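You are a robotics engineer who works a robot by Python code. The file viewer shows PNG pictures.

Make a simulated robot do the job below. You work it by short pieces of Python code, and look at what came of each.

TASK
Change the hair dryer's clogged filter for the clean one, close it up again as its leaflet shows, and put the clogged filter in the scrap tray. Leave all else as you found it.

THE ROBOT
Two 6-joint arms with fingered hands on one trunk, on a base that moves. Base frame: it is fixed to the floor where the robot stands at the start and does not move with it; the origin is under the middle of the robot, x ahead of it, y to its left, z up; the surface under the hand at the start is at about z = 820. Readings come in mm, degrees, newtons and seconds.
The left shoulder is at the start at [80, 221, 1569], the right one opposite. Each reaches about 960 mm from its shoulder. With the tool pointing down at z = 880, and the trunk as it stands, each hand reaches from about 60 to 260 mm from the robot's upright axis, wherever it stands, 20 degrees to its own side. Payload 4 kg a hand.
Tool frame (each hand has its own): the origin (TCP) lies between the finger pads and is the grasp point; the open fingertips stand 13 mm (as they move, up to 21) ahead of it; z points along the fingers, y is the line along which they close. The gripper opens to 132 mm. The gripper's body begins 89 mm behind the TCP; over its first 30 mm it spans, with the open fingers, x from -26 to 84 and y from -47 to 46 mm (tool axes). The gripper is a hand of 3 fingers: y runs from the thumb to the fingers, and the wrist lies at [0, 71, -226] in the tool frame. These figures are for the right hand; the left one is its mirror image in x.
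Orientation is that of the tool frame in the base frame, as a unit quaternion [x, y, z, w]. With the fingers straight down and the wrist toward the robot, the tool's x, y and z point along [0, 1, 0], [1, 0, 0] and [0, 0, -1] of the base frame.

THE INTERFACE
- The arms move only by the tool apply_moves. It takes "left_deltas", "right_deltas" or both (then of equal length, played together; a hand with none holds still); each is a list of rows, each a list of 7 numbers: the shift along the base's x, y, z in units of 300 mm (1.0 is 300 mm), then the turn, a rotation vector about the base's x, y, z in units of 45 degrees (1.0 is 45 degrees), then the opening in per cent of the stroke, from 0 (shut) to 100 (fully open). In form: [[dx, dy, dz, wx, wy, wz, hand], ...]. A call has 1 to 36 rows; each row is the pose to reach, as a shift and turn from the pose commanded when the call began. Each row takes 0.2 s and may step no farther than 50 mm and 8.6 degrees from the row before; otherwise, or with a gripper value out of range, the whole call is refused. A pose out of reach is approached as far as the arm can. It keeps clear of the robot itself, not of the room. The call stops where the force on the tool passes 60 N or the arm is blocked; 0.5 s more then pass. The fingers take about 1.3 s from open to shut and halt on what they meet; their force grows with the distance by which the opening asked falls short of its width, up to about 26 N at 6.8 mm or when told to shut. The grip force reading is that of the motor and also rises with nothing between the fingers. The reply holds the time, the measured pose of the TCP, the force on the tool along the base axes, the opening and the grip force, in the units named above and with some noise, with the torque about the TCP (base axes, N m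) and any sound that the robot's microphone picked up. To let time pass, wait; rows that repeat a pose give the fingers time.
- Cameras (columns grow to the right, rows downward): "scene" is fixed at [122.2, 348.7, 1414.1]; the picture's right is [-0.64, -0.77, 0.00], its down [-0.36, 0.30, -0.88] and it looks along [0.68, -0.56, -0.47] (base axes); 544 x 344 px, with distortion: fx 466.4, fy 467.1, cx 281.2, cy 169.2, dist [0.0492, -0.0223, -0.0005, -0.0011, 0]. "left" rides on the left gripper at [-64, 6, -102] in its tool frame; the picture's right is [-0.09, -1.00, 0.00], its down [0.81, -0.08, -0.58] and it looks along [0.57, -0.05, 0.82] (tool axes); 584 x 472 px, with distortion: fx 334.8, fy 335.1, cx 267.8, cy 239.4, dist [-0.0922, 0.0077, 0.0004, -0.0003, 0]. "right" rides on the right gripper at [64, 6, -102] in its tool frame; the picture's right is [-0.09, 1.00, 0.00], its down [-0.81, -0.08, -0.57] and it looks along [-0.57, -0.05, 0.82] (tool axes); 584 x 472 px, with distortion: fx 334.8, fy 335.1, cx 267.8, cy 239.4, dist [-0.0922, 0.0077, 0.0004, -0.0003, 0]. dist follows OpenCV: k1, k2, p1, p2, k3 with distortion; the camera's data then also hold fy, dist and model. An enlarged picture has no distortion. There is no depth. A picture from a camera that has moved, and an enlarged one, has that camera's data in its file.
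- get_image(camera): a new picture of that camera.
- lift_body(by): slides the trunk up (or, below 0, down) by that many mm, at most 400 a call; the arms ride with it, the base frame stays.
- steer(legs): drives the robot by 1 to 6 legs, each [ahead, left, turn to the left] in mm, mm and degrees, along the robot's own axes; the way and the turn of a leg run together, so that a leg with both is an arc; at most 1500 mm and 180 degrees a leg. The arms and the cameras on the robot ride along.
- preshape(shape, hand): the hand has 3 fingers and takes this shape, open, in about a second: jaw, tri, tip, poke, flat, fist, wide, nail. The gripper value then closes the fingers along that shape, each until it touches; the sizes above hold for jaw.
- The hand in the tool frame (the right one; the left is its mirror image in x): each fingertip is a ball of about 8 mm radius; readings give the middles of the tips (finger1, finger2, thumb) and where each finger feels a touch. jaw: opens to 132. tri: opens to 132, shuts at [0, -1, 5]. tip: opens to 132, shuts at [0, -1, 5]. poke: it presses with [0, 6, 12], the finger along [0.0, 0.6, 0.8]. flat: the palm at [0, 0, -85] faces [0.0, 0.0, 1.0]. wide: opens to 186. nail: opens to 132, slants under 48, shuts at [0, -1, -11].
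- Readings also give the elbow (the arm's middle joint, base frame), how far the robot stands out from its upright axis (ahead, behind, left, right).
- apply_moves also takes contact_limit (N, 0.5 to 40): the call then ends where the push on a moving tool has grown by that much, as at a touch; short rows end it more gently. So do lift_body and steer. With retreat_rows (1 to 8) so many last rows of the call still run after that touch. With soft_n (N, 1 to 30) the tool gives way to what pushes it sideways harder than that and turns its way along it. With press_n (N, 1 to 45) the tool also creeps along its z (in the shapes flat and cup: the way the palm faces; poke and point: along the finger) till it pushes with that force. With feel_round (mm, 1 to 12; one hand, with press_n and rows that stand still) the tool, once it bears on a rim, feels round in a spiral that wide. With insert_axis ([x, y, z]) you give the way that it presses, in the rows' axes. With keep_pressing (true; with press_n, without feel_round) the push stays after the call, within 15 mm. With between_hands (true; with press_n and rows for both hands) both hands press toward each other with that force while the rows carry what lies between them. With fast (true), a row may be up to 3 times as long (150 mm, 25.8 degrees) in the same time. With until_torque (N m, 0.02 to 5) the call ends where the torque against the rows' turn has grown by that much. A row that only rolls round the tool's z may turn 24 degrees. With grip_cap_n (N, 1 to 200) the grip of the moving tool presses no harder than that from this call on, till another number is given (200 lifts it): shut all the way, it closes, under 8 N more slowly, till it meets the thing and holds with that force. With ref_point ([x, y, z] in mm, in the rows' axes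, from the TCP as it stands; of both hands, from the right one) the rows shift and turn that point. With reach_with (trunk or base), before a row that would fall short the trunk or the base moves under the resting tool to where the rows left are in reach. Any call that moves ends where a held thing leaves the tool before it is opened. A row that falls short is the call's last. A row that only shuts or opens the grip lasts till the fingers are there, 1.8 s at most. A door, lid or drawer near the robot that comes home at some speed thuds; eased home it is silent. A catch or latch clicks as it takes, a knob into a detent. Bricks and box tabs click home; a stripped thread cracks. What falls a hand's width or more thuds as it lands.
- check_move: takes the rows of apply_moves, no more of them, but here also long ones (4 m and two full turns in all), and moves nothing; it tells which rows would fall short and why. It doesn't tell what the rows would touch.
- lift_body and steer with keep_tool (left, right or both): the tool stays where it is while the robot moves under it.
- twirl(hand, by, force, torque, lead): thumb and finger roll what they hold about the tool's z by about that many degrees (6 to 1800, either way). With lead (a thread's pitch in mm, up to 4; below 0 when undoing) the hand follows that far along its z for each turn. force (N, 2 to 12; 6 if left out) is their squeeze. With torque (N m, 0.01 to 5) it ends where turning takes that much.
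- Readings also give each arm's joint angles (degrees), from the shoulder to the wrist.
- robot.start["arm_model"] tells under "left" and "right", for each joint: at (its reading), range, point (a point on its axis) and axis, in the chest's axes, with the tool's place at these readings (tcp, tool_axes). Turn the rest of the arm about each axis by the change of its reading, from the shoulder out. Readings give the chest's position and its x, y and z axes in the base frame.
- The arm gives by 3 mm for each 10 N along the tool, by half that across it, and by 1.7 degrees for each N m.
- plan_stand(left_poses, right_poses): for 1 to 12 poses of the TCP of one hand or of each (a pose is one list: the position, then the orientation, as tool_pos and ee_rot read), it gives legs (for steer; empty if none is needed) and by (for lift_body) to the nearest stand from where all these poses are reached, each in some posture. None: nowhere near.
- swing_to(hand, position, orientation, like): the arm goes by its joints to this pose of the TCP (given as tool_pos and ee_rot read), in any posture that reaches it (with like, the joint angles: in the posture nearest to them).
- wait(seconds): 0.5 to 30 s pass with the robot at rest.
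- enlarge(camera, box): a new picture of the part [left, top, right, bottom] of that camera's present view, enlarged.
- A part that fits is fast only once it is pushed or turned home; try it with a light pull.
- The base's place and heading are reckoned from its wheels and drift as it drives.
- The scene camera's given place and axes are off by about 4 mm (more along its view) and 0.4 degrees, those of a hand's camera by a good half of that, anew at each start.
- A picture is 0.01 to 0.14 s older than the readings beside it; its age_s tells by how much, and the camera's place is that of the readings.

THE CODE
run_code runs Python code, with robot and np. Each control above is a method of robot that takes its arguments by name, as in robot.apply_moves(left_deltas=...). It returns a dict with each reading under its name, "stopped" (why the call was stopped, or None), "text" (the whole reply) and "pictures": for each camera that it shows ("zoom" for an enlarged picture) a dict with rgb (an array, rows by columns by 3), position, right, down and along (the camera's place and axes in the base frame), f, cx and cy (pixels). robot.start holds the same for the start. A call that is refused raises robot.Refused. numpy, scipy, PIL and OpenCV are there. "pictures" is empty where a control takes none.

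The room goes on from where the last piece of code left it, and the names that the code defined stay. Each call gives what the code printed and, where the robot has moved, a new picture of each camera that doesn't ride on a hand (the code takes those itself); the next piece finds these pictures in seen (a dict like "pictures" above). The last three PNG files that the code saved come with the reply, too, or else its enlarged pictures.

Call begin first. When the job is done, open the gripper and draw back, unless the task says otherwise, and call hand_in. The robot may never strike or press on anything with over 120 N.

Request:
begin()

```text
The code runs in /workdir/runs/start0.
time_s: 0.0
left_tool_pos: [639.0, 176.9, 985.4]
left_ee_rot: [0.707, 0.707, -0.001, 0.0]
left_wrist_force: [-0.5, 0.2, -1.0]
left_torque: [-0.01, 0.02, 0.0]
left_finger_gap: 131.8
left_finger_force: 0.1
left_shape: jaw
left_fingertips: [[-12.2, 74.3, 4.9], [11.8, 73.5, 5.3], [-1.1, -75.1, 3.8]]
left_joint angles: [-3.9, 52.0, 0.0, 17.6, 2.7, -109.4, 3.9]
left_elbow: [396.9, 198.8, 1367.3]
right_tool_pos: [621.4, -318.8, 986.4]
right_ee_rot: [0.707, 0.707, -0.001, -0.001]
right_wrist_force: [-0.4, 1.0, 0.7]
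right_torque: [0.02, 0.02, 0.0]
right_finger_gap: 131.8
right_finger_force: 0.0
right_shape: jaw
right_fingertips: [[11.9, 73.9, 5.3], [-12.3, 74.0, 4.9], [0.3, -75.4, 3.8]]
right_joint angles: [9.1, 44.7, 0.0, 32.0, -6.5, -116.1, -9.9]
right_elbow: [367.6, -266.7, 1326.6]
trunk travel left (down, up): [-822.0, 18.0]
robot x, y, heading: [-1.1, 1.8, 0.2]
stands out: [766.0, 290.0, 297.0, 364.0]
chest position: [6.6, -0.2, 1569.3]
chest axes: [[1.0, 0.0, -0.0039], [0.0, 1.0, 0.0004], [0.0039, -0.0004, 1.0]]
at 0 s; pictures: scene
```

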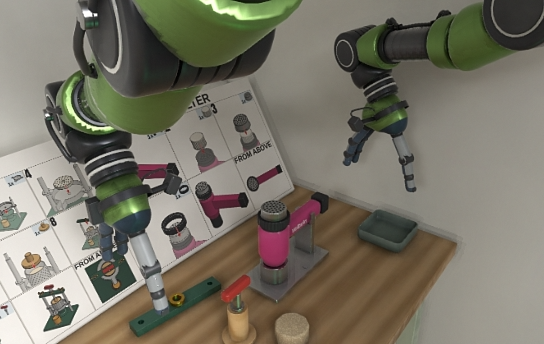

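```python
from PIL import Image
import cv2, json
print(robot.start.keys())
def save(p,name):
    Image.fromarray(p['rgb']).save(name)
r=robot.get_image(camera='left'); save(r['pictures']['left'],'l.png'); print({k:v for k,v in r['pictures']['left'].items() if k!='rgb'})
r=robot.get_image(camera='right'); save(r['pictures']['right'],'r.png'); print({k:v for k,v in r['pictures']['right'].items() if k!='rgb'})
r=robot.enlarge(camera='scene',box=[130,60,330,270]); save(r['pictures']['zoom'],'z.png'); print(r['pictures']['zoom']['rgb'].shape)
print(robot.start['arm_model'])
```

```text
dict_keys(['stopped', 'text', 'time_s', 'left_tool_pos', 'left_ee_rot', 'left_wrist_force', 'left_torque', 'left_finger_gap', 'left_finger_force', 'left_shape', 'left_fingertips', 'left_joint angles', 'left_elbow', 'right_tool_pos', 'right_ee_rot', 'right_wrist_force', 'right_torque', 'right_finger_gap', 'right_finger_force', 'right_shape', 'right_fingertips', 'right_joint angles', 'right_elbow', 'trunk travel left (down, up)', 'robot x, y, heading', 'stands out', 'chest position', 'chest axes', 'pictures', 'arm_model'])
{'position': array([ 645.2,  114.3, 1087.1]), 'right': array([-0.9958, -0.0915,  0.0028]), 'down': array([-0.0732,  0.8138,  0.5765]), 'along': array([-0.0551,  0.5739, -0.817 ]), 'f': 334.8, 'cx': 267.8, 'cy': 239.4, 'fy': 335.1, 'dist': array([-0.0922,  0.0077,  0.0004, -0.0003,  0.    ]), 'model': 'radial', 'age_s': 0.036}
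{'position': array([ 626.9, -253.5, 1087. ]), 'right': array([ 0.9957, -0.0924, -0.0012]), 'down': array([-0.0748, -0.8141,  0.576 ]), 'along': array([-0.0541, -0.5734, -0.8175]), 'f': 334.8, 'cx': 267.8, 'cy': 239.4, 'fy': 335.1, 'dist': array([-0.0922,  0.0077,  0.0004, -0.0003,  0.    ]), 'model': 'radial', 'age_s': 0.015}
(346, 544, 3)
{'left': {'at': [-3.91, 52.0, 0.0, 17.6, 2.65, -109.39, 3.89], 'range': [[-107.0, 107.0], [-66.0, 124.0], [0.0, 0.0], [2.0, 147.0], [-164.0, 164.0], [-115.0, 115.0], [-172.0, 172.0]], 'point': [[73.5, 221.5, 103.9], [73.9, 221.5, 0.3], [162.6, 215.4, -68.6], [392.8, 199.7, -199.4], [482.2, 193.5, -272.8], [700.0, 178.6, -353.0], [655.3, 178.6, -406.9]], 'axis': [[-0.0039, 0.0004, 1.0], [-0.0682, -0.9977, 0.0001], [0.0, 0.0, 0.0], [-0.0682, -0.9977, 0.0001], [-0.9364, 0.0641, 0.345], [-0.0522, -0.9977, 0.0436], [0.6381, 0.0003, 0.7699]], 'slides': [False, False, False, False, False, False, False], 'tcp': [630.7, 178.6, -579.0], 'tool_axes': [[0.0, 1.0, -0.0003], [1.0, 0.0, 0.0061], [0.0061, -0.0003, -1.0]]}, 'right': {'at': [9.11, 44.72, 0.0, 32.02, -6.48, -116.1, -9.88], 'range': [[-107.0, 107.0], [-66.0, 124.0], [0.0, 0.0], [2.0, 147.0], [-164.0, 164.0], [-115.0, 115.0], [-172.0, 172.0]], 'point': [[73.5, -220.1, 104.1], [73.9, -220.2, 0.5], [152.4, -232.7, -79.1], [362.0, -266.3, -238.1], [458.8, -281.8, -299.7], [682.6, -317.7, -352.2], [637.9, -317.7, -406.1]], 'axis': [[0.0039, -0.0004, -1.0], [-0.1583, -0.9874, -0.0002], [0.0, 0.0, 0.0], [-0.1583, -0.9874, -0.0002], [0.962, -0.1542, -0.2255], [-0.1322, -0.9851, 0.1097], [-0.6378, -0.0002, -0.7702]], 'slides': [False, False, False, False, False, False, False], 'tcp': [613.3, -317.7, -578.2], 'tool_axes': [[0.0001, 1.0, -0.0003], [1.0, -0.0001, 0.0064], [0.0064, -0.0003, -1.0]]}}
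at 0 s; pictures: l.png, r.png, z.png
```

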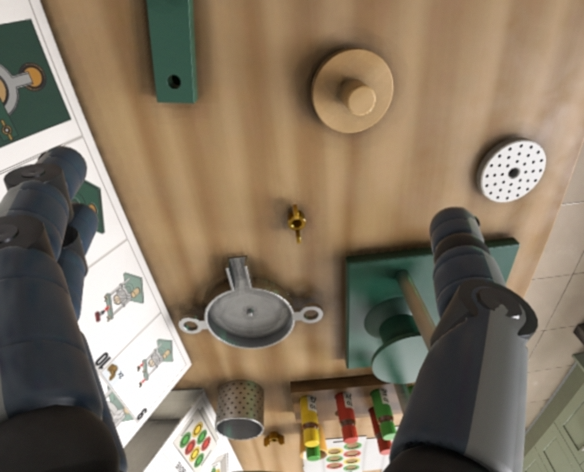

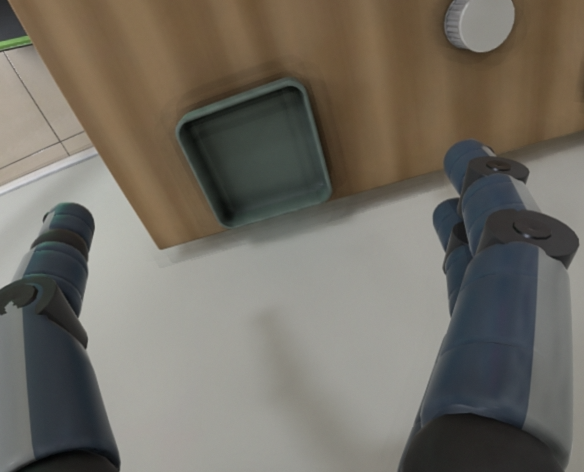

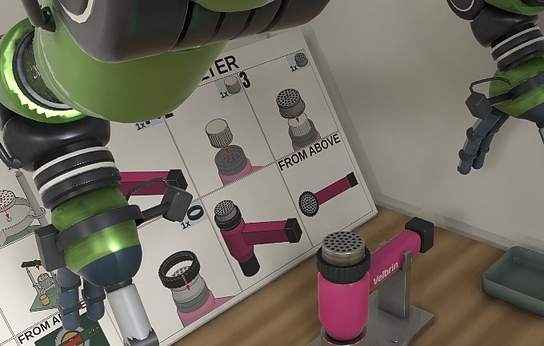

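```python
from scipy.spatial.transform import Rotation as Rot, Slerp
np.set_printoptions(precision=2,suppress=True,linewidth=150)
S={'last':robot.start}
def upd(r):
    if 'left_tool_pos' in r: S['last']=r
    return r
def pose(h):
    r=S['last']; return np.array(r[h+'_tool_pos'],float), Rot.from_quat(r[h+'_ee_rot'])
def ray(p,u,v):
    K=np.array([[p['f'],0,p['cx']],[0,p.get('fy',p['f']),p['cy']],[0,0,1.]])
    if p.get('dist') is not None:
        x,y=cv2.undistortPoints(np.array([[[u,v]]],float),K,np.array(p['dist'],float))[0,0]
    else: x,y=(u-p['cx'])/p['f'],(v-p['cy'])/p.get('fy',p['f'])
    d=x*np.array(p['right'])+y*np.array(p['down'])+np.array(p['along'])
    return np.array(p['position'],float),d/np.linalg.norm(d)
def onz(p,u,v,z):
    o,d=ray(p,u,v); return o+d*(z-o[2])/d[2]
def proj(p,X):
    X=np.atleast_2d(X).astype(float)-np.array(p['position'])
    c=np.stack([X@np.array(p['right']),X@np.array(p['down']),X@np.array(p['along'])],1)
    K=np.array([[p['f'],0,p['cx']],[0,p.get('fy',p['f']),p['cy']],[0,0,1.]])
    d=np.array(p['dist'],float) if p.get('dist') is not None else np.zeros(5)
    return cv2.projectPoints(c,np.zeros(3),np.zeros(3),K,d)[0][:,0]
def tri(*obs):
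    A=np.zeros((3,3));b=np.zeros(3);L=[]
    for p,u,v in obs:
        o,d=ray(p,u,v);M=np.eye(3)-np.outer(d,d);A+=M;b+=M@o;L.append((o,M))
    X=np.linalg.solve(A,b);return X,[round(float(np.linalg.norm(M@(X-o))),1) for o,M in L]
def pic(cam,name=None,scale=1):
    p=robot.get_image(camera=cam)['pictures'][cam]
    if name:
        im=Image.fromarray(p['rgb'])
        if scale!=1: im=im.resize((int(im.width*scale),int(im.height*scale)),Image.LANCZOS)
        im.save(name)
    return p
def zoom(cam,box,name=None,scale=1):
    p=robot.enlarge(camera=cam,box=list(box))['pictures']['zoom']
    if name:
        im=Image.fromarray(p['rgb'])
        if scale!=1: im=im.resize((int(im.width*scale),int(im.height*scale)),Image.LANCZOS)
        im.save(name)
    return p
sc0=pic('scene'); L0=pic('left'); R0=pic('right')
z1=zoom('scene',[235,180,345,300],'z1.png',1.5)
z2=zoom('scene',[170,80,305,215],'z2.png',1.5)
z3=zoom('scene',[120,150,255,285],'z3.png',1.5)
print({k:v for k,v in z1.items() if k!='rgb'},z1['rgb'].shape)
for nm,(u,v) in dict(tray=(388,232),corner=(459,243),stand=(275,285),leafR=(295,188),leafL=(40,344),disc=(292,330)).items(): print(nm,onz(sc0,u,v,820))
for nm,(u,v) in dict(tray=(255,160),corner=(160,248),filt=(478,22)).items(): print(nm,onz(R0,u,v,820))
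```

```text
{'position': array([ 122.2,  348.7, 1414.1]), 'right': array([-0.64, -0.77,  0.  ]), 'down': array([-0.36,  0.3 , -0.88]), 'along': array([ 0.68, -0.56, -0.47]), 'f': 1349.8, 'cx': 246.5, 'cy': -31.3, 'age_s': 0.023} (346, 544, 3)
tray [ 614.45 -361.31  820.  ]
corner [ 495.74 -444.23  820.  ]
stand [641.17 -67.64 820.  ]
leafR [ 885.53 -330.94  820.  ]
leafL [775.57 300.79 820.  ]
disc [540.08 -21.72 820.  ]
tray [ 606.05 -358.62  820.  ]
corner [ 500.53 -441.36  820.  ]
filt [ 775.2  -266.62  820.  ]
at 0 s; pictures: z1.png, z2.png, z3.png
```

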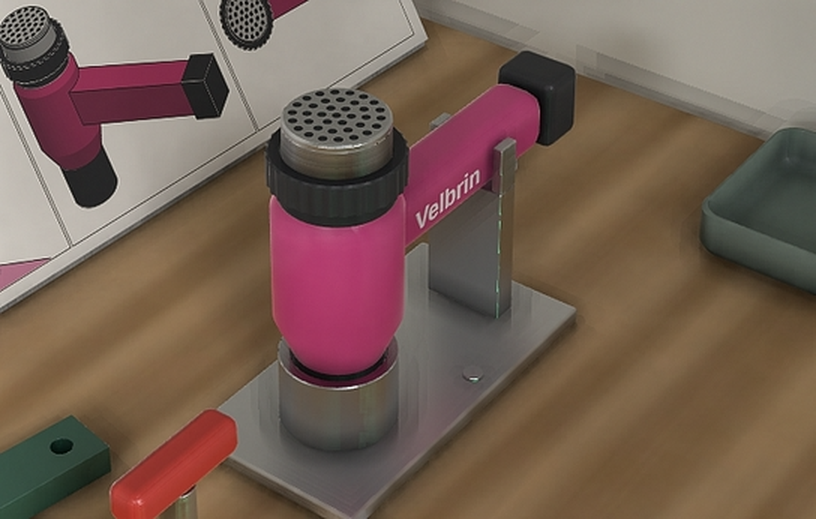

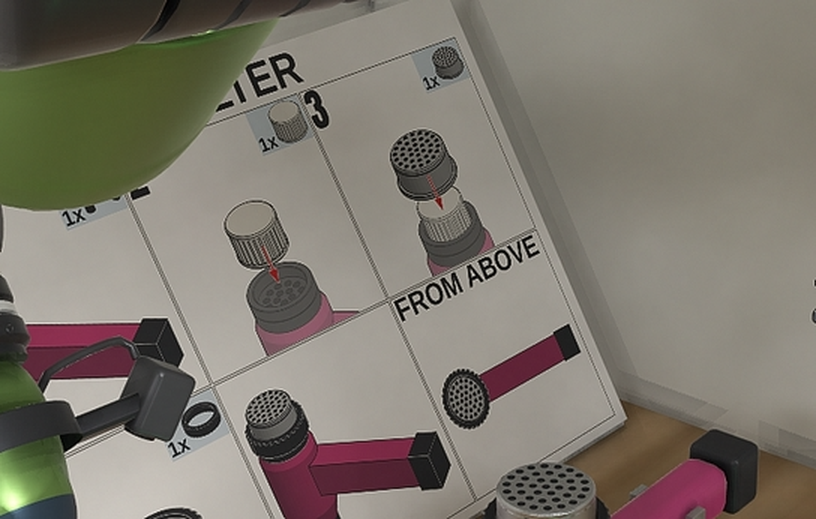

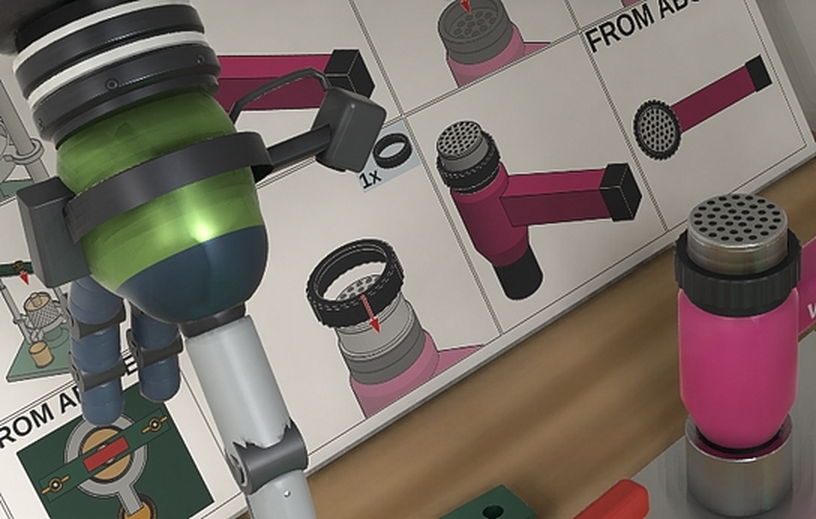

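```python
G={'left':100.,'right':100.}
CMD={h:pose(h) for h in ('left','right')}
def Rz(a): return Rot.from_euler('z',a,degrees=True)
RD=Rot.from_matrix(np.array([[0,1,0],[1,0,0],[0,0,-1.]]).T)
def mkrows(h,way,step=40,astep=7.5,base=None):
    p0,r0=base if base is not None else CMD[h]
    rows=[];pc,rc,gc=p0,r0,G[h]
    for w in way:
        p,r,g=w[:3]
        p=pc if p is None else np.array(p,float); r=rc if r is None else r; g=gc if g is None else g
        st=w[3] if len(w)>3 else step
        dr=(r*rc.inv()).as_rotvec()
        n=max(1,int(np.ceil(np.linalg.norm(p-pc)/st-1e-6)),int(np.ceil(np.degrees(np.linalg.norm(dr))/astep-1e-6)))
        for i in range(1,n+1):
            t=i/n; pp=pc+(p-pc)*t; rr=Rot.from_rotvec(dr*t)*rc
            rows.append(list((pp-p0)/300)+list(np.degrees((rr*r0.inv()).as_rotvec())/45)+[float(g)])
        pc,rc,gc=p,r,g
    return [[float(x) for x in r] for r in rows],(pc,rc,gc)
def yaw(r):
    m=(r*RD.inv()); return np.degrees(m.as_rotvec())
def show(r,h):
    p,q=pose(h)
    print(h,'t',r.get('time_s'),'pos',p,'rv',yaw(q),'F',r.get(h+'_wrist_force'),'T',r.get(h+'_torque'),'gap',r.get(h+'_finger_gap'),'gf',r.get(h+'_finger_force'),'J',r.get(h+'_joint angles'),'STOP',r.get('stopped'))
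    std=('stopped','text','time_s','pictures','trunk travel left (down, up)','robot x, y, heading','stands out','chest position','chest axes')
    known=[a+'_'+k for a in('left','right') for k in ('tool_pos','ee_rot','wrist_force','torque','finger_gap','finger_force','shape','fingertips','joint angles','elbow')]
    ex={k:v for k,v in r.items() if k not in std and k not in known}
    if ex: print('   ',ex)
def path(h,way,step=40,astep=7.5,quiet=False,**kw):
    rows,(pc,rc,gc)=mkrows(h,way,step,astep)
    assert len(rows)<=36,len(rows)
    r=upd(robot.apply_moves(**{h+'_deltas':rows},**kw))
    G[h]=gc
    p,q=pose(h)
    dev=np.linalg.norm(p-pc); adev=np.degrees((q*rc.inv()).magnitude())
    if r['stopped'] or dev>6 or adev>4 or any(k in kw for k in('press_n','soft_n')):
        CMD[h]=(p,q)
        if not quiet: print('  resync; dev',round(dev,1),round(adev,1))
    else: CMD[h]=(pc,rc)
    if not quiet: show(r,h)
    return r
def go(h,p=None,r=None,g=None,**kw): return path(h,[(p,r,g)],**kw)
def chk(h,way,step=1000,astep=45):
    rows,_=mkrows(h,way,step,astep)
    r=robot.check_move(**{h+'_deltas':rows}); print(r['text']); return r
chk('right',[([621,-319,1150],None,None),([620,-150,1150],Rz(90)*RD,None)])
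chk('left',[([600,250,1150],None,None)])
```

```text
right hand would fall short: row 1, 2, 3, 4 (row 1: joint 5 at its end (1 is at the shoulder); short by 162.0 mm and 0.0 degrees; no clear posture reaches the last pose from here; it does with the base 0.0 mm ahead and 100.0 to the left; it does with the tool turned by [11.0, -11.0, 0.0] degrees about the base axes; with reach_with the robot looks for a place from which the rows are in reach)
right fingertips at the last pose, as now bent (base frame): [[605.0, -75.0, 1146.0], [629.0, -75.0, 1146.0], [617.0, -224.0, 1147.0]]
left hand would fall short: row 1 (row 1: joint 5 at its end (1 is at the shoulder); short by 174.0 mm and 0.0 degrees; no clear posture reaches the last pose from here; with reach_with the robot looks for a place from which the rows are in reach)
left fingertips at the last pose, as now bent (base frame): [[669.0, 239.0, 1147.0], [669.0, 263.0, 1147.0], [520.0, 251.0, 1148.0]]
at 0 s; pictures: scene
```

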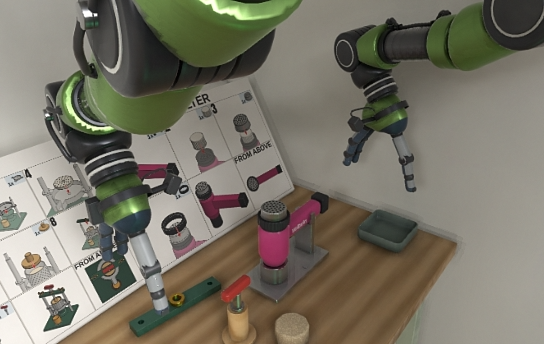

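```python
from scipy.optimize import least_squares
AM=robot.start['arm_model']
def chest():
    r=S['last']; return np.array(r['chest position']), np.array(r['chest axes']).T
def fk(h,q,ch=None,allp=False):
    m=AM[h]; R=np.eye(3);t=np.zeros(3);pts=[]
    for i in range(7):
        a=np.array(m['axis'][i]);pt=np.array(m['point'][i])
        pts.append(R@pt+t)
        if not a.any(): continue
        Ri=Rot.from_rotvec(a/np.linalg.norm(a)*np.radians(q[i]-m['at'][i])).as_matrix()
        t=t+R@(pt-Ri@pt); R=R@Ri
    c,C=ch if ch is not None else chest()
    P=C@(R@np.array(m['tcp'])+t)+c; M=C@R@np.array(m['tool_axes']).T
    if allp: return P,Rot.from_matrix(M),[C@x+c for x in pts]
    return P,Rot.from_matrix(M)
IDX=[0,1,3,4,5,6]
def ik(h,p,r,q0=None,ch=None):
    q0=np.array(q0 if q0 is not None else S['last'][h+'_joint angles'],float)
    def f(x):
        q=np.zeros(7);q[IDX]=x;P,R=fk(h,q,ch)
        return np.r_[P-p,300*(R*r.inv()).as_rotvec()]
    s=least_squares(f,q0[IDX],method='lm'); q=np.zeros(7);q[IDX]=s.x
    return q,np.linalg.norm(s.fun)
def margin(h,q):
    rg=np.array(AM[h]['range']); return min(min(q[i]-rg[i,0],rg[i,1]-q[i]) for i in IDX)
print(fk('right',S['last']['right_joint angles'])[0])
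for P in ([660,-70,980],[660,-70,1100]):
  for h in('right','left'):
    for sg in (1,-1):
        q=None
        for a in range(0,271,30):
            q,e=ik(h,np.array(P),Rz(sg*a)*RD,q); print(h,P,sg*a,q.round(0),round(e,1),round(margin(h,q)))
```

```text
[ 617.33 -317.57  988.31]
right [660, -70, 980] 0 [ -13.   55.    0.   12.    9. -103.   12.] 31.0 10
right [660, -70, 980] 30 [ -16.   55.    0.   12.   -9. -103.  -13.] 30.8 10
right [660, -70, 980] 60 [-19.  55.   0.  12. -25. -96. -37.] 19.2 10
right [660, -70, 980] 90 [-21.  50.   0.  20. -37. -88. -62.] 0.0 18
right [660, -70, 980] 120 [-21.  36.   0.  47. -40. -79. -92.] 0.0 36
right [660, -70, 980] 150 [ -20.   28.    0.   60.  -33.  -64. -122.] 0.0 50
right [660, -70, 980] 180 [ -16.   24.    0.   66.  -13.  -52. -159.] 0.0 13
right [660, -70, 980] 210 [ -13.   24.    0.   66.   14.  -52. -202.] 0.0 -30
right [660, -70, 980] 240 [  -9.   28.    0.   59.   34.  -64. -239.] 0.0 -67
right [660, -70, 980] 270 [  -8.   36.    0.   47.   40.  -79. -269.] 0.0 -97
right [660, -70, 980] 0 [ -13.   55.    0.   12.    9. -103.   12.] 31.0 10
right [660, -70, 980] -30 [-10.  55.   0.  12.  25. -97.  36.] 19.7 10
right [660, -70, 980] -60 [ -8.  51.   0.  18.  37. -87.  60.] 0.0 16
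right [660, -70, 980] -90 [ -8.  36.   0.  47.  40. -79.  91.] 0.0 36
right [660, -70, 980] -120 [ -9.  28.   0.  59.  34. -64. 121.] 0.0 51
right [660, -70, 980] -150 [-13.  24.   0.  66.  14. -52. 158.] 0.0 14
right [660, -70, 980] -180 [-16.  24.   0.  66. -13. -52. 201.] 0.0 -29
right [660, -70, 980] -210 [-20.  28.   0.  60. -33. -64. 238.] 0.0 -66
right [660, -70, 980] -240 [-21.  36.   0.  47. -40. -79. 268.] 0.0 -96
right [660, -70, 980] -270 [-21.  50.   0.  20. -37. -88. 298.] 0.0 -126
left [660, -70, 980] 0 [-24.  57.   0.  12.  16. -98.  22.] 62.8 10
left [660, -70, 980] 30 [-22.  56.   0.  12.  30. -90.  46.] 47.4 10
left [660, -70, 980] 60 [-21.  55.   0.  12.  41. -76.  67.] 24.2 10
left [660, -70, 980] 90 [-21.  50.   0.  21.  43. -62.  93.] 0.0 19
left [660, -70, 980] 120 [-23.  38.   0.  44.  30. -51. 130.] 0.0 42
left [660, -70, 980] 150 [-26.  34.   0.  50.   3. -44. 175.] 0.0 -3
left [660, -70, 980] 180 [-30.  36.   0.  46. -25. -49. 221.] 0.0 -49
left [660, -70, 980] 210 [-32.  45.   0.  30. -41. -61. 258.] 0.0 -86
left [660, -70, 980] 240 [-33.  55.   0.  12. -42. -72. 288.] 18.4 -116
left [660, -70, 980] 270 [-32.  56.   0.  12. -33. -87. 310.] 42.7 -138
left [660, -70, 980] 0 [-24.  57.   0.  12.  16. -98.  22.] 62.8 10
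left [660, -70, 980] -30 [ -27.   57.    0.   12.   -2. -101.   -3.] 67.5 10
left [660, -70, 980] -60 [-30.  56.   0.  12. -19. -97. -28.] 60.2 10
left [660, -70, 980] -90 [-32.  56.   0.  12. -33. -87. -50.] 42.7 10
left [660, -70, 980] -120 [-33.  55.   0.  12. -42. -72. -72.] 18.4 10
left [660, -70, 980] -150 [ -32.   45.    0.   30.  -41.  -61. -102.] 0.0 28
left [660, -70, 980] -180 [ -30.   36.    0.   46.  -25.  -49. -139.] 0.0 33
left [660, -70, 980] -210 [ -26.   34.    0.   50.    3.  -44. -185.] 0.0 -13
left [660, -70, 980] -240 [ -23.   38.    0.   44.   30.  -51. -230.] 0.0 -58
left [660, -70, 980] -270 [ -21.   50.    0.   21.   43.  -62. -267.] 0.0 -95
right [660, -70, 1100] 0 [ -13.   55.    0.   32.   10. -125.   16.] 0.0 -10
right [660, -70, 1100] 30 [ -16.   55.    0.   32.  -11. -125.  -17.] 0.0 -10
right [660, -70, 1100] 60 [ -19.   49.    0.   43.  -29. -121.  -50.] 0.0 -6
right [660, -70, 1100] 90 [ -21.   41.    0.   57.  -40. -110.  -79.] 0.0 5
right [660, -70, 1100] 120 [ -21.   34.    0.   69.  -40.  -95. -105.] 0.0 20
right [660, -70, 1100] 150 [ -20.   29.    0.   79.  -30.  -81. -132.] 0.0 34
right [660, -70, 1100] 180 [ -16.   25.    0.   84.  -11.  -71. -164.] 0.0 8
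right [660, -70, 1100] 210 [ -13.   26.    0.   84.   12.  -71. -197.] 0.0 -25
right [660, -70, 1100] 240 [  -9.   29.    0.   79.   30.  -81. -228.] 0.0 -56
right [660, -70, 1100] 270 [  -8.   34.    0.   69.   40.  -95. -255.] 0.0 -83
right [660, -70, 1100] 0 [ -13.   55.    0.   32.   10. -125.   16.] 0.0 -10
right [660, -70, 1100] -30 [ -10.   49.    0.   43.   29. -121.   49.] 0.0 -6
right [660, -70, 1100] -60 [  -8.   42.    0.   57.   40. -110.   78.] 0.0 5
right [660, -70, 1100] -90 [ -8.  34.   0.  69.  40. -95. 105.] 0.0 20
right [660, -70, 1100] -120 [ -9.  29.   0.  79.  30. -81. 132.] 0.0 34
right [660, -70, 1100] -150 [-13.  26.   0.  84.  12. -71. 163.] 0.0 9
right [660, -70, 1100] -180 [-16.  25.   0.  84. -11. -71. 196.] 0.0 -24
right [660, -70, 1100] -210 [-20.  29.   0.  79. -30. -81. 228.] 0.0 -56
right [660, -70, 1100] -240 [-21.  34.   0.  69. -40. -95. 255.] 0.0 -83
right [660, -70, 1100] -270 [ -21.   41.    0.   57.  -40. -110.  281.] 0.0 -109
left [660, -70, 1100] 0 [ -24.   65.    0.   12.   16. -111.   25.] 25.2 4
left [660, -70, 1100] 30 [ -22.   65.    0.   12.   31. -101.   51.] 8.5 10
left [660, -70, 1100] 60 [-21.  77.   0. -15.  41. -74.  64.] 0.0 -17
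left [660, -70, 1100] 90 [-21.  84.   0. -33.  53. -49.  75.] 0.0 -35
left [660, -70, 1100] 120 [-23.  88.   0. -43.  65. -25.  87.] 0.0 -45
left [660, -70, 1100] 150 [-26.  89.   0. -47.  44.  -3. 133.] 0.0 -49
left [660, -70, 1100] 180 [ -30.   89.    0.  -44. -248.   20.  450.] 0.0 -278
left [660, -70, 1100] 210 [ -32.   85.    0.  -36. -236.   44.  462.] 0.0 -290
left [660, -70, 1100] 240 [ -33.   79.    0.  -20. -224.   68.  473.] 0.0 -301
left [660, -70, 1100] 270 [ -32.   65.    0.   12. -213.   99.  483.] 3.4 -311
left [660, -70, 1100] 0 [ -24.   65.    0.   12.   16. -111.   25.] 25.2 4
left [660, -70, 1100] -30 [ -27.   65.    0.   12.   -2. -114.   -3.] 30.1 1
left [660, -70, 1100] -60 [ -30.   65.    0.   12.  -20. -109.  -31.] 22.4 6
left [660, -70, 1100] -90 [-32.  65.   0.  12. -33. -99. -57.] 3.5 10
left [660, -70, 1100] -120 [-33.  48.   0.  44. -40. -94. -89.] 0.0 21
left [660, -70, 1100] -150 [ -32.   40.    0.   60.  -35.  -80. -118.] 0.0 35
left [660, -70, 1100] -180 [ -30.   35.    0.   69.  -20.  -69. -149.] 0.0 23
left [660, -70, 1100] -210 [ -26.   33.    0.   71.    3.  -65. -184.] 0.0 -12
left [660, -70, 1100] -240 [ -23.   36.    0.   67.   24.  -71. -219.] 0.0 -47
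left [660, -70, 1100] -270 [ -21.   41.    0.   57.   37.  -83. -249.] 0.0 -77
at 0 s; pictures: none, as the robot has not moved
```

```python
def sim(h,way,step=40,astep=7.5,every=1):
    rows,_=mkrows(h,way,step,astep); p0,r0=CMD[h]; q=None;out=[]
    for i,r in enumerate(rows):
        p=p0+300*np.array(r[:3]); R=Rot.from_rotvec(np.radians(45*np.array(r[3:6])))*r0
        q,e=ik(h,p,R,q); out.append((round(e,1),round(margin(h,q))))
    print(len(rows),out,'end',q.round(0))
for z in (960,980,1000): print(onz(sc0,272,206,z), onz(sc0,320,200,z-40))
print(onz(sc0,274,278,828))
sim('right',[([621,-319,990],Rz(60)*RD,None),([600,-280,1080],Rz(120)*RD,None),([560,-150,1150],Rz(110)*RD,None)])
sim('left',[([639,177,1020],Rz(-30)*RD,None),([600,230,1050],Rz(-90)*RD,None),([560,300,1150],Rz(-120)*RD,None)])
```

```text
[683.6  -96.08 960.  ] [ 688.8  -223.66  920.  ]
[658.88 -76.49 980.  ] [ 665.86 -200.5   940.  ]
[ 634.15  -56.9  1000.  ] [ 642.93 -177.33  960.  ]
[650.04 -72.49 828.  ]
21 [(np.float64(0.0), 2), (np.float64(0.0), 2), (np.float64(0.0), 2), (np.float64(0.0), 3), (np.float64(0.0), 4), (np.float64(0.0), 5), (np.float64(0.0), 7), (np.float64(0.0), 9), (np.float64(0.0), 12), (np.float64(0.0), 13), (np.float64(0.0), 14), (np.float64(0.0), 16), (np.float64(0.0), 18), (np.float64(0.0), 21), (np.float64(0.0), 23), (np.float64(0.0), 25), (np.float64(0.0), 27), (np.float64(0.0), 21), (np.float64(0.0), 15), (np.float64(0.0), 9), (np.float64(0.0), 3)] end [ -17.   20.    0.  101.  -44. -112. -114.]
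17 [(np.float64(1.2), 8), (np.float64(0.0), 3), (np.float64(0.0), -1), (np.float64(0.0), -3), (np.float64(0.0), -4), (np.float64(0.0), -5), (np.float64(0.0), -4), (np.float64(0.0), -3), (np.float64(0.0), -1), (np.float64(0.0), 1), (np.float64(0.0), 4), (np.float64(0.0), 7), (np.float64(0.0), 11), (np.float64(0.0), 13), (np.float64(0.0), 15), (np.float64(0.0), 16), (np.float64(0.0), 17)] end [   2.   16.    0.  108.  -33.  -98. -135.]
at 0 s; pictures: none, as the robot has not moved
```

```python
r=path('right',[([621,-319,990],Rz(60)*RD,None),([600,-280,1080],Rz(120)*RD,None),([570,-170,1130],Rz(112)*RD,None)])
r=path('left',[([639,177,985],Rz(-30)*RD,None),([615,210,1010],Rz(-90)*RD,None),([560,300,1130],Rz(-120)*RD,None)])
R1=pic('right','r.png',1.5); L1=pic('left','l.png',1.5)
```

```text
right t 5.3 pos [ 568.6 -170.  1130.4] rv [  0.29  -0.1  111.9 ] F [0.5, 0.0, 0.9] T [-0.01, -0.01, -0.03] gap 131.8 gf 0.0 J [-14.2, 18.6, 0.0, 100.5, -41.6, -107.3, -114.8] STOP None
    {"right joints allow a turn about the tool's z of": [10.0, -60.0]}
left t 9.3 pos [ 557.6  300.9 1129.7] rv [   0.1    -0.29 -120.27] F [-0.1, -0.3, -0.5] T [0.0, -0.04, 0.03] gap 131.8 gf 0.0 J [2.5, 13.8, 0.0, 107.4, -32.8, -95.5, -133.4] STOP None
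    {"left joints allow a turn about the tool's z of": [40.0, -30.0]}
at 9 s; pictures: scene, r.png, l.png
```

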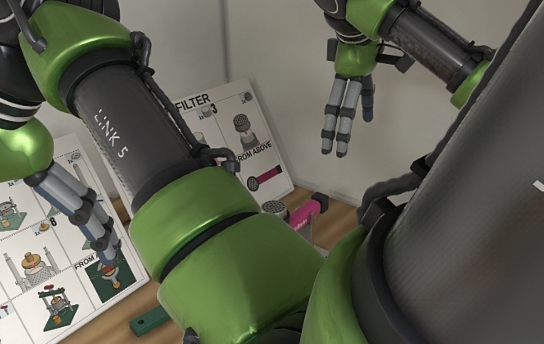

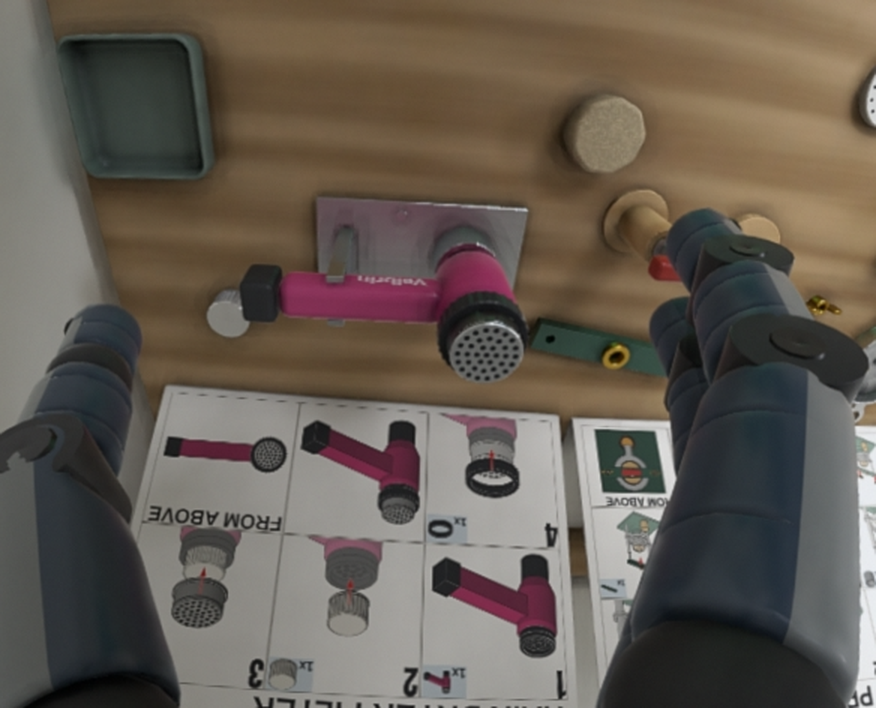

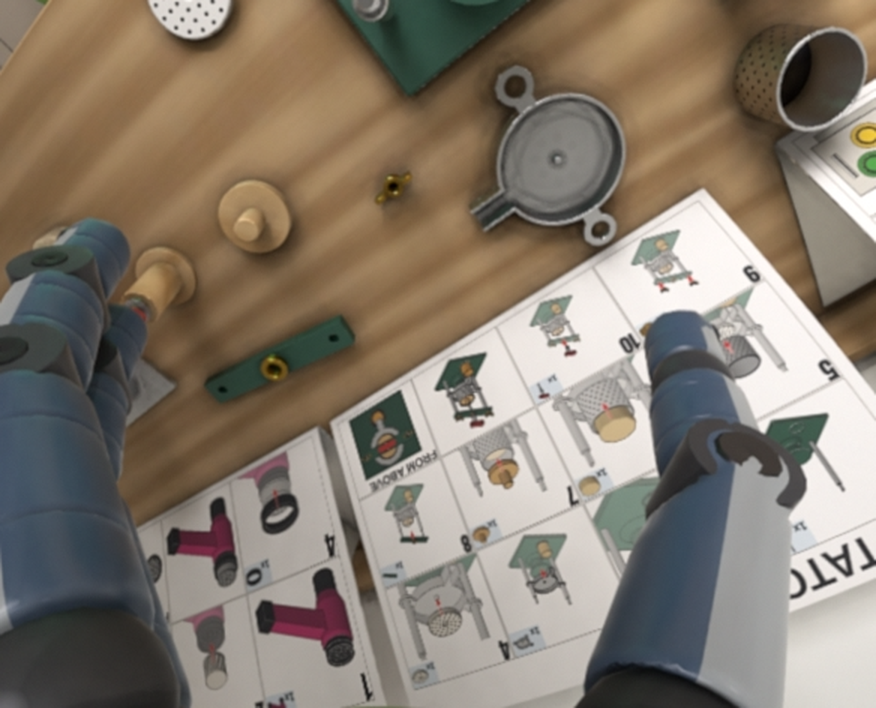

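```python
def zoomr(cam,box,name,scale=1.5,rot=True):
    p=zoom(cam,box); im=Image.fromarray(p['rgb'])
    if rot: im=im.rotate(180)
    im.resize((int(im.width*scale),int(im.height*scale)),Image.LANCZOS).save(name); return p
a=zoomr('right',[230,260,390,400],'z1.png',1.7)
a=zoomr('right',[90,340,290,472],'z2.png',1.7)
RZ1=zoomr('right',[130,120,370,270],'z3.png',1.7,False)
```

```text
at 9 s; pictures: z1.png, z2.png, z3.png
```

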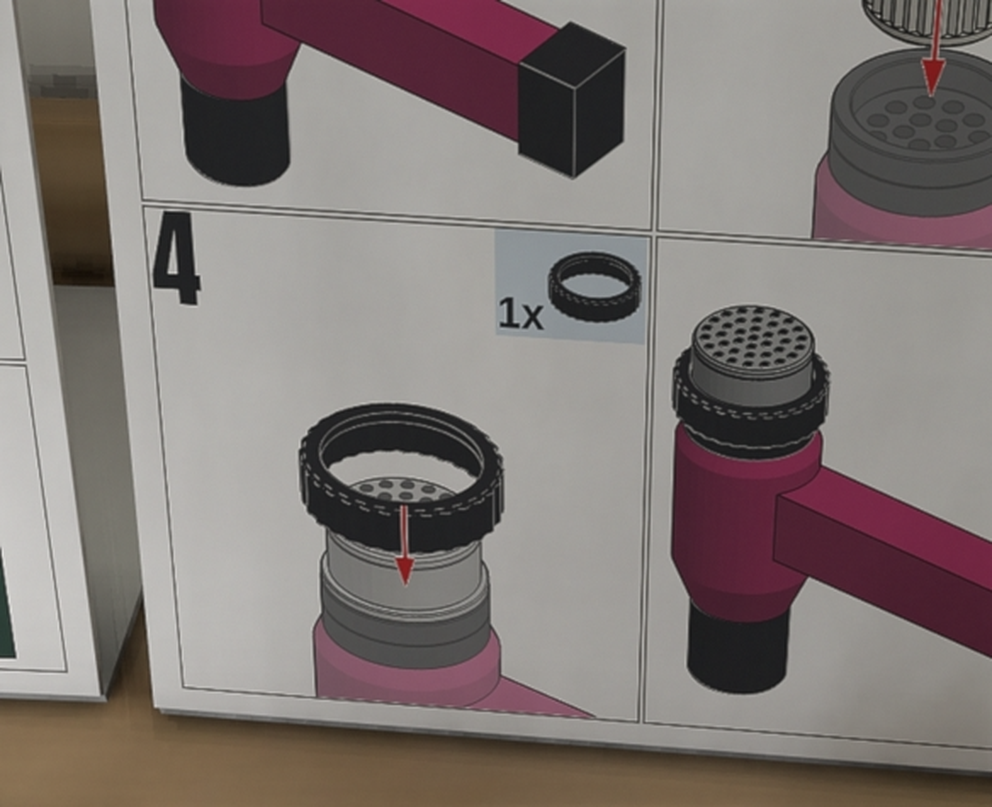

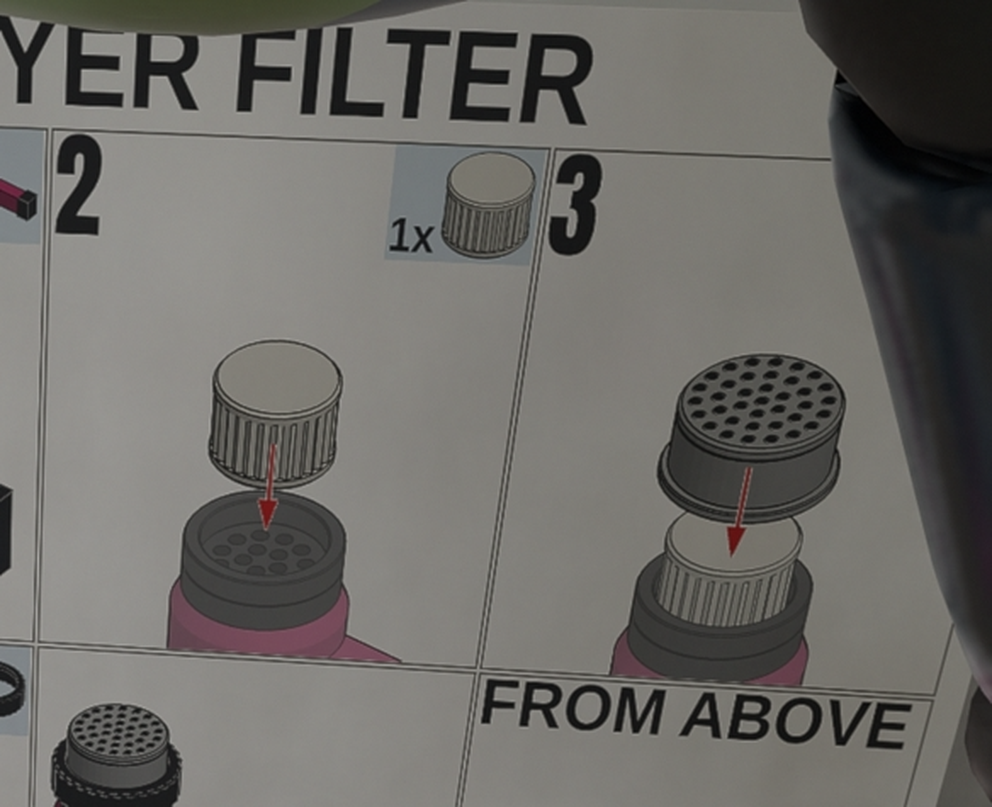

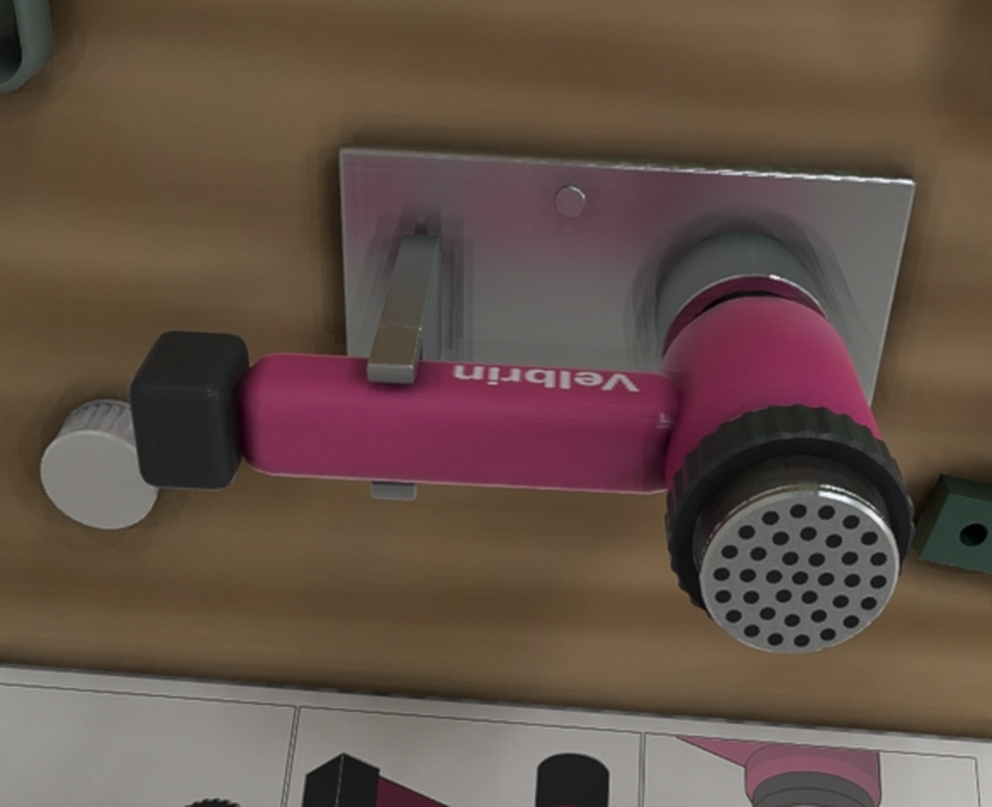

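```python
def zat(cam,X,half,name=None,scale=1.5,p=None):
    p=p or pic(cam); u,v=proj(p,X)[0]; H,W=p['rgb'].shape[:2]
    hw=half; hh=half*H/W
    u=min(max(u,hw),W-hw); v=min(max(v,hh),H-hh)
    return zoom(cam,[int(u-hw),int(v-hh),int(u+hw),int(v+hh)],name,scale)
X,e=tri((RZ1,794/1.7,578/1.7),(z1,337/1.5,115/1.5)); print(X,e)
TOP=X
V=[]
for i,(P,a) in enumerate([([630,-90,1070],75),([650,-80,1070],120),([650,-110,1070],165)]):
    sim('right',[(P,Rz(a)*RD,None)])
```

```text
[663.69 -84.9  972.27] [1.0, 1.0]
5 [(np.float64(0.0), 6), (np.float64(0.0), 3), (np.float64(0.0), 1), (np.float64(0.0), -1), (np.float64(0.0), -1)] end [ -19.   38.    0.   58.  -36. -116.  -66.]
4 [(np.float64(0.0), 12), (np.float64(0.0), 15), (np.float64(0.0), 19), (np.float64(0.0), 23)] end [ -21.   32.    0.   69.  -39.  -92. -104.]
8 [(np.float64(0.0), 13), (np.float64(0.0), 18), (np.float64(0.0), 23), (np.float64(0.0), 27), (np.float64(0.0), 32), (np.float64(0.0), 33), (np.float64(0.0), 28), (np.float64(0.0), 22)] end [ -14.   23.    0.   83.  -19.  -71. -150.]
at 9 s; pictures: none, as the robot has not moved
```

```python
V=[];VF=[]
for i,(P,a) in enumerate([([655,-90,1055],80),([650,-85,1055],120),([665,-100,1055],165)]):
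    go('right',P,Rz(a)*RD)
    p=pic('right'); VF.append(p)
    V.append(zat('right',TOP-[0,0,15],90,f'z{i}.png',1.5,p))
```

```text
right t 11.0 pos [ 651.2  -89.3 1055. ] rv [ 0.09  0.09 79.9 ] F [-0.6, -0.4, 1.7] T [0.0, -0.03, -0.01] gap 131.8 gf 0.1 J [-19.1, 40.0, 0.0, 52.6, -36.7, -110.2, -68.4] STOP None
    {"right joints allow a turn about the tool's z of": [10.0, -100.0]}
right t 12.6 pos [ 647.   -84.  1055.1] rv [  0.39  -0.39 120.02] F [0.0, 0.4, -0.9] T [-0.02, 0.01, -0.04] gap 131.8 gf 0.0 J [-20.3, 30.1, 0.0, 69.7, -38.9, -91.3, -103.6] STOP None
    {"right joints allow a turn about the tool's z of": [50.0, -60.0]}
right t 14.3 pos [ 663.4  -98.  1056.8] rv [  0.24  -0.24 165.05] F [-0.6, -1.1, 0.2] T [0.01, -0.02, -0.01] gap 131.8 gf 0.0 J [-15.2, 24.3, 0.0, 79.0, -20.1, -68.6, -148.4] STOP None
    {"right joints allow a turn about the tool's z of": [130.0, -20.0]}
at 14 s; pictures: scene, z0.png, z1.png, z2.png
```

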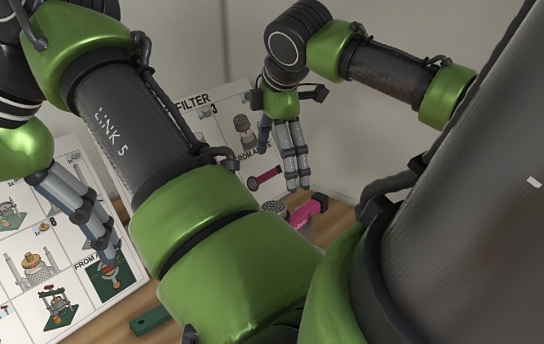

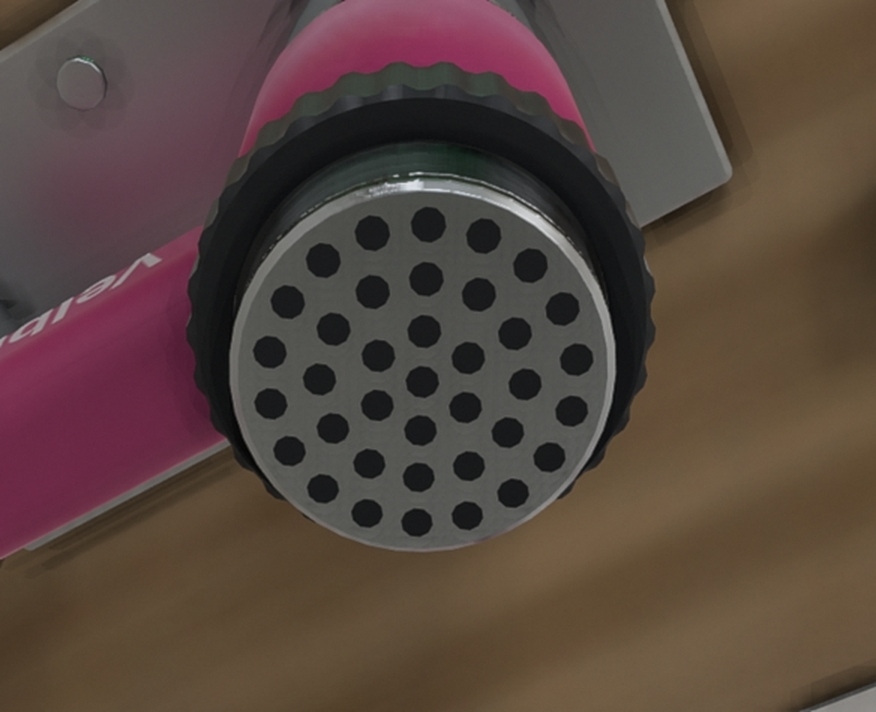

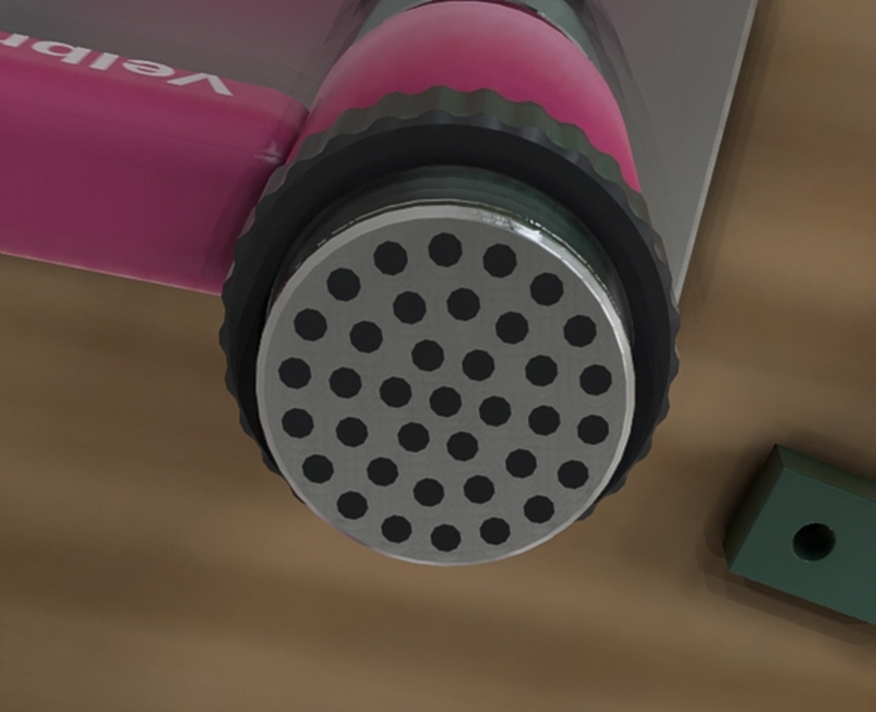

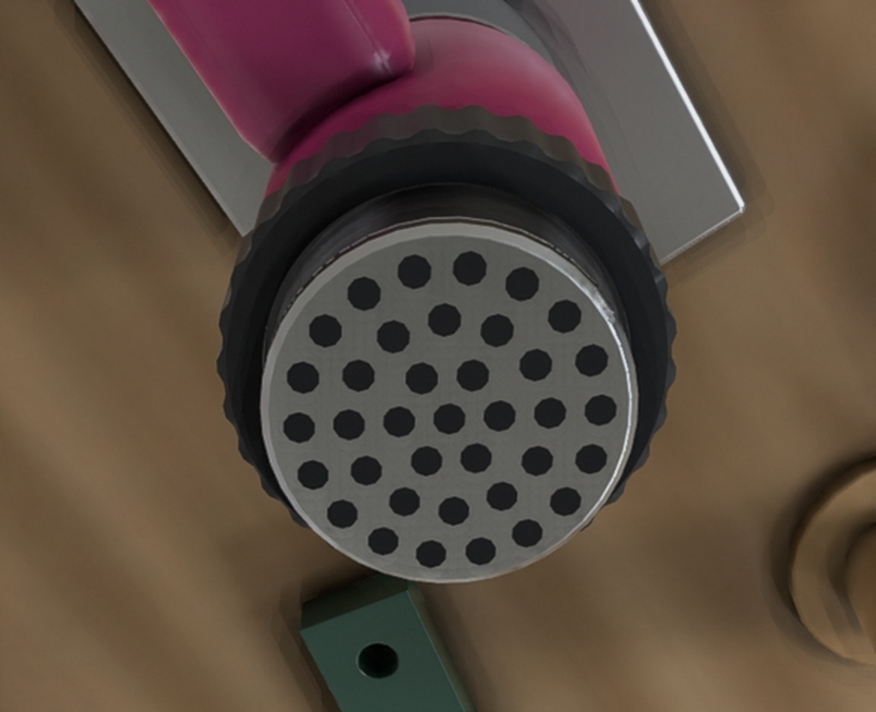

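```python
def px(u,v,s=1.5): return ((u+0.5)/s-0.5,(v+0.5)/s-0.5)
obs=[(V[0],*px(422,381)),(V[1],*px(445,401)),(V[2],*px(449,418))]
print(tri(*obs)); print(tri(*obs,(RZ1,*px(794,578,1.7))))
TOP=tri(*obs,(RZ1,*px(794,578,1.7)))[0]
for o in obs: print(onz(*o,TOP[2]))
print('hole in green bar',tri((V[1],*px(814,541)),(V[2],*px(378,660)),(RZ1,*px(973,535,1.7))))
print('stand corner',tri((V[0],*px(731,178)),(V[2],*px(743,210)),(RZ1,*px(914,182,1.7))))
def overlay(p,circs,name,scale=1.5,pts=()):
    im=cv2.resize(np.ascontiguousarray(p['rgb']),None,fx=scale,fy=scale,interpolation=cv2.INTER_CUBIC)
    cols=[(0,255,0),(255,255,0),(0,255,255),(255,128,0),(255,0,0),(128,128,255)]
    t=np.linspace(0,2*np.pi,73)[:-1]
    for i,(c,r) in enumerate(circs):
        X=np.array(c)+np.stack([r*np.cos(t),r*np.sin(t),0*t],1)
        for u,v in (proj(p,X)+0.5)*scale-0.5: cv2.circle(im,(int(round(u)),int(round(v))),1,cols[i%6],-1)
    for X in pts:
        u,v=(proj(p,X)[0]+0.5)*scale-0.5; cv2.drawMarker(im,(int(round(u)),int(round(v))),(255,0,0),cv2.MARKER_CROSS,10)
    Image.fromarray(im).save(name)
print('cap dia',np.linalg.norm(onz(V[0],*px(230,365),TOP[2]-1)-onz(V[0],*px(615,375),TOP[2]-1)))
for z in (20,25): print('ring dia',np.linalg.norm(onz(V[0],*px(188,320),TOP[2]-z)-onz(V[0],*px(655,320),TOP[2]-z)))
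C=[(TOP-[0,0,1],23.5),(TOP-[0,0,18],31),(TOP-[0,0,34],31)]
overlay(V[0],C,'z0.png'); overlay(z1,C,'z1.png',2);overlay(RZ1,C,'z2.png')
```

```text
(array([661.13, -85.34, 973.36]), [2.4, 0.5, 1.9])
(array([661.26, -85.55, 973.51]), [2.5, 0.4, 1.9, 0.7])
[658.74 -86.28 973.51]
[661.53 -85.19 973.51]
[662.84 -84.33 973.51]
hole in green bar (array([716.5 ,  28.25, 822.63]), [0.5, 0.5, 0.3])
stand corner (array([621.44, -61.44, 906.34]), [47.4, 13.2, 37.1])
cap dia 46.62936770880851
ring dia 61.17326833587527
ring dia 62.67270744122676
at 14 s; pictures: z0.png, z1.png, z2.png
```

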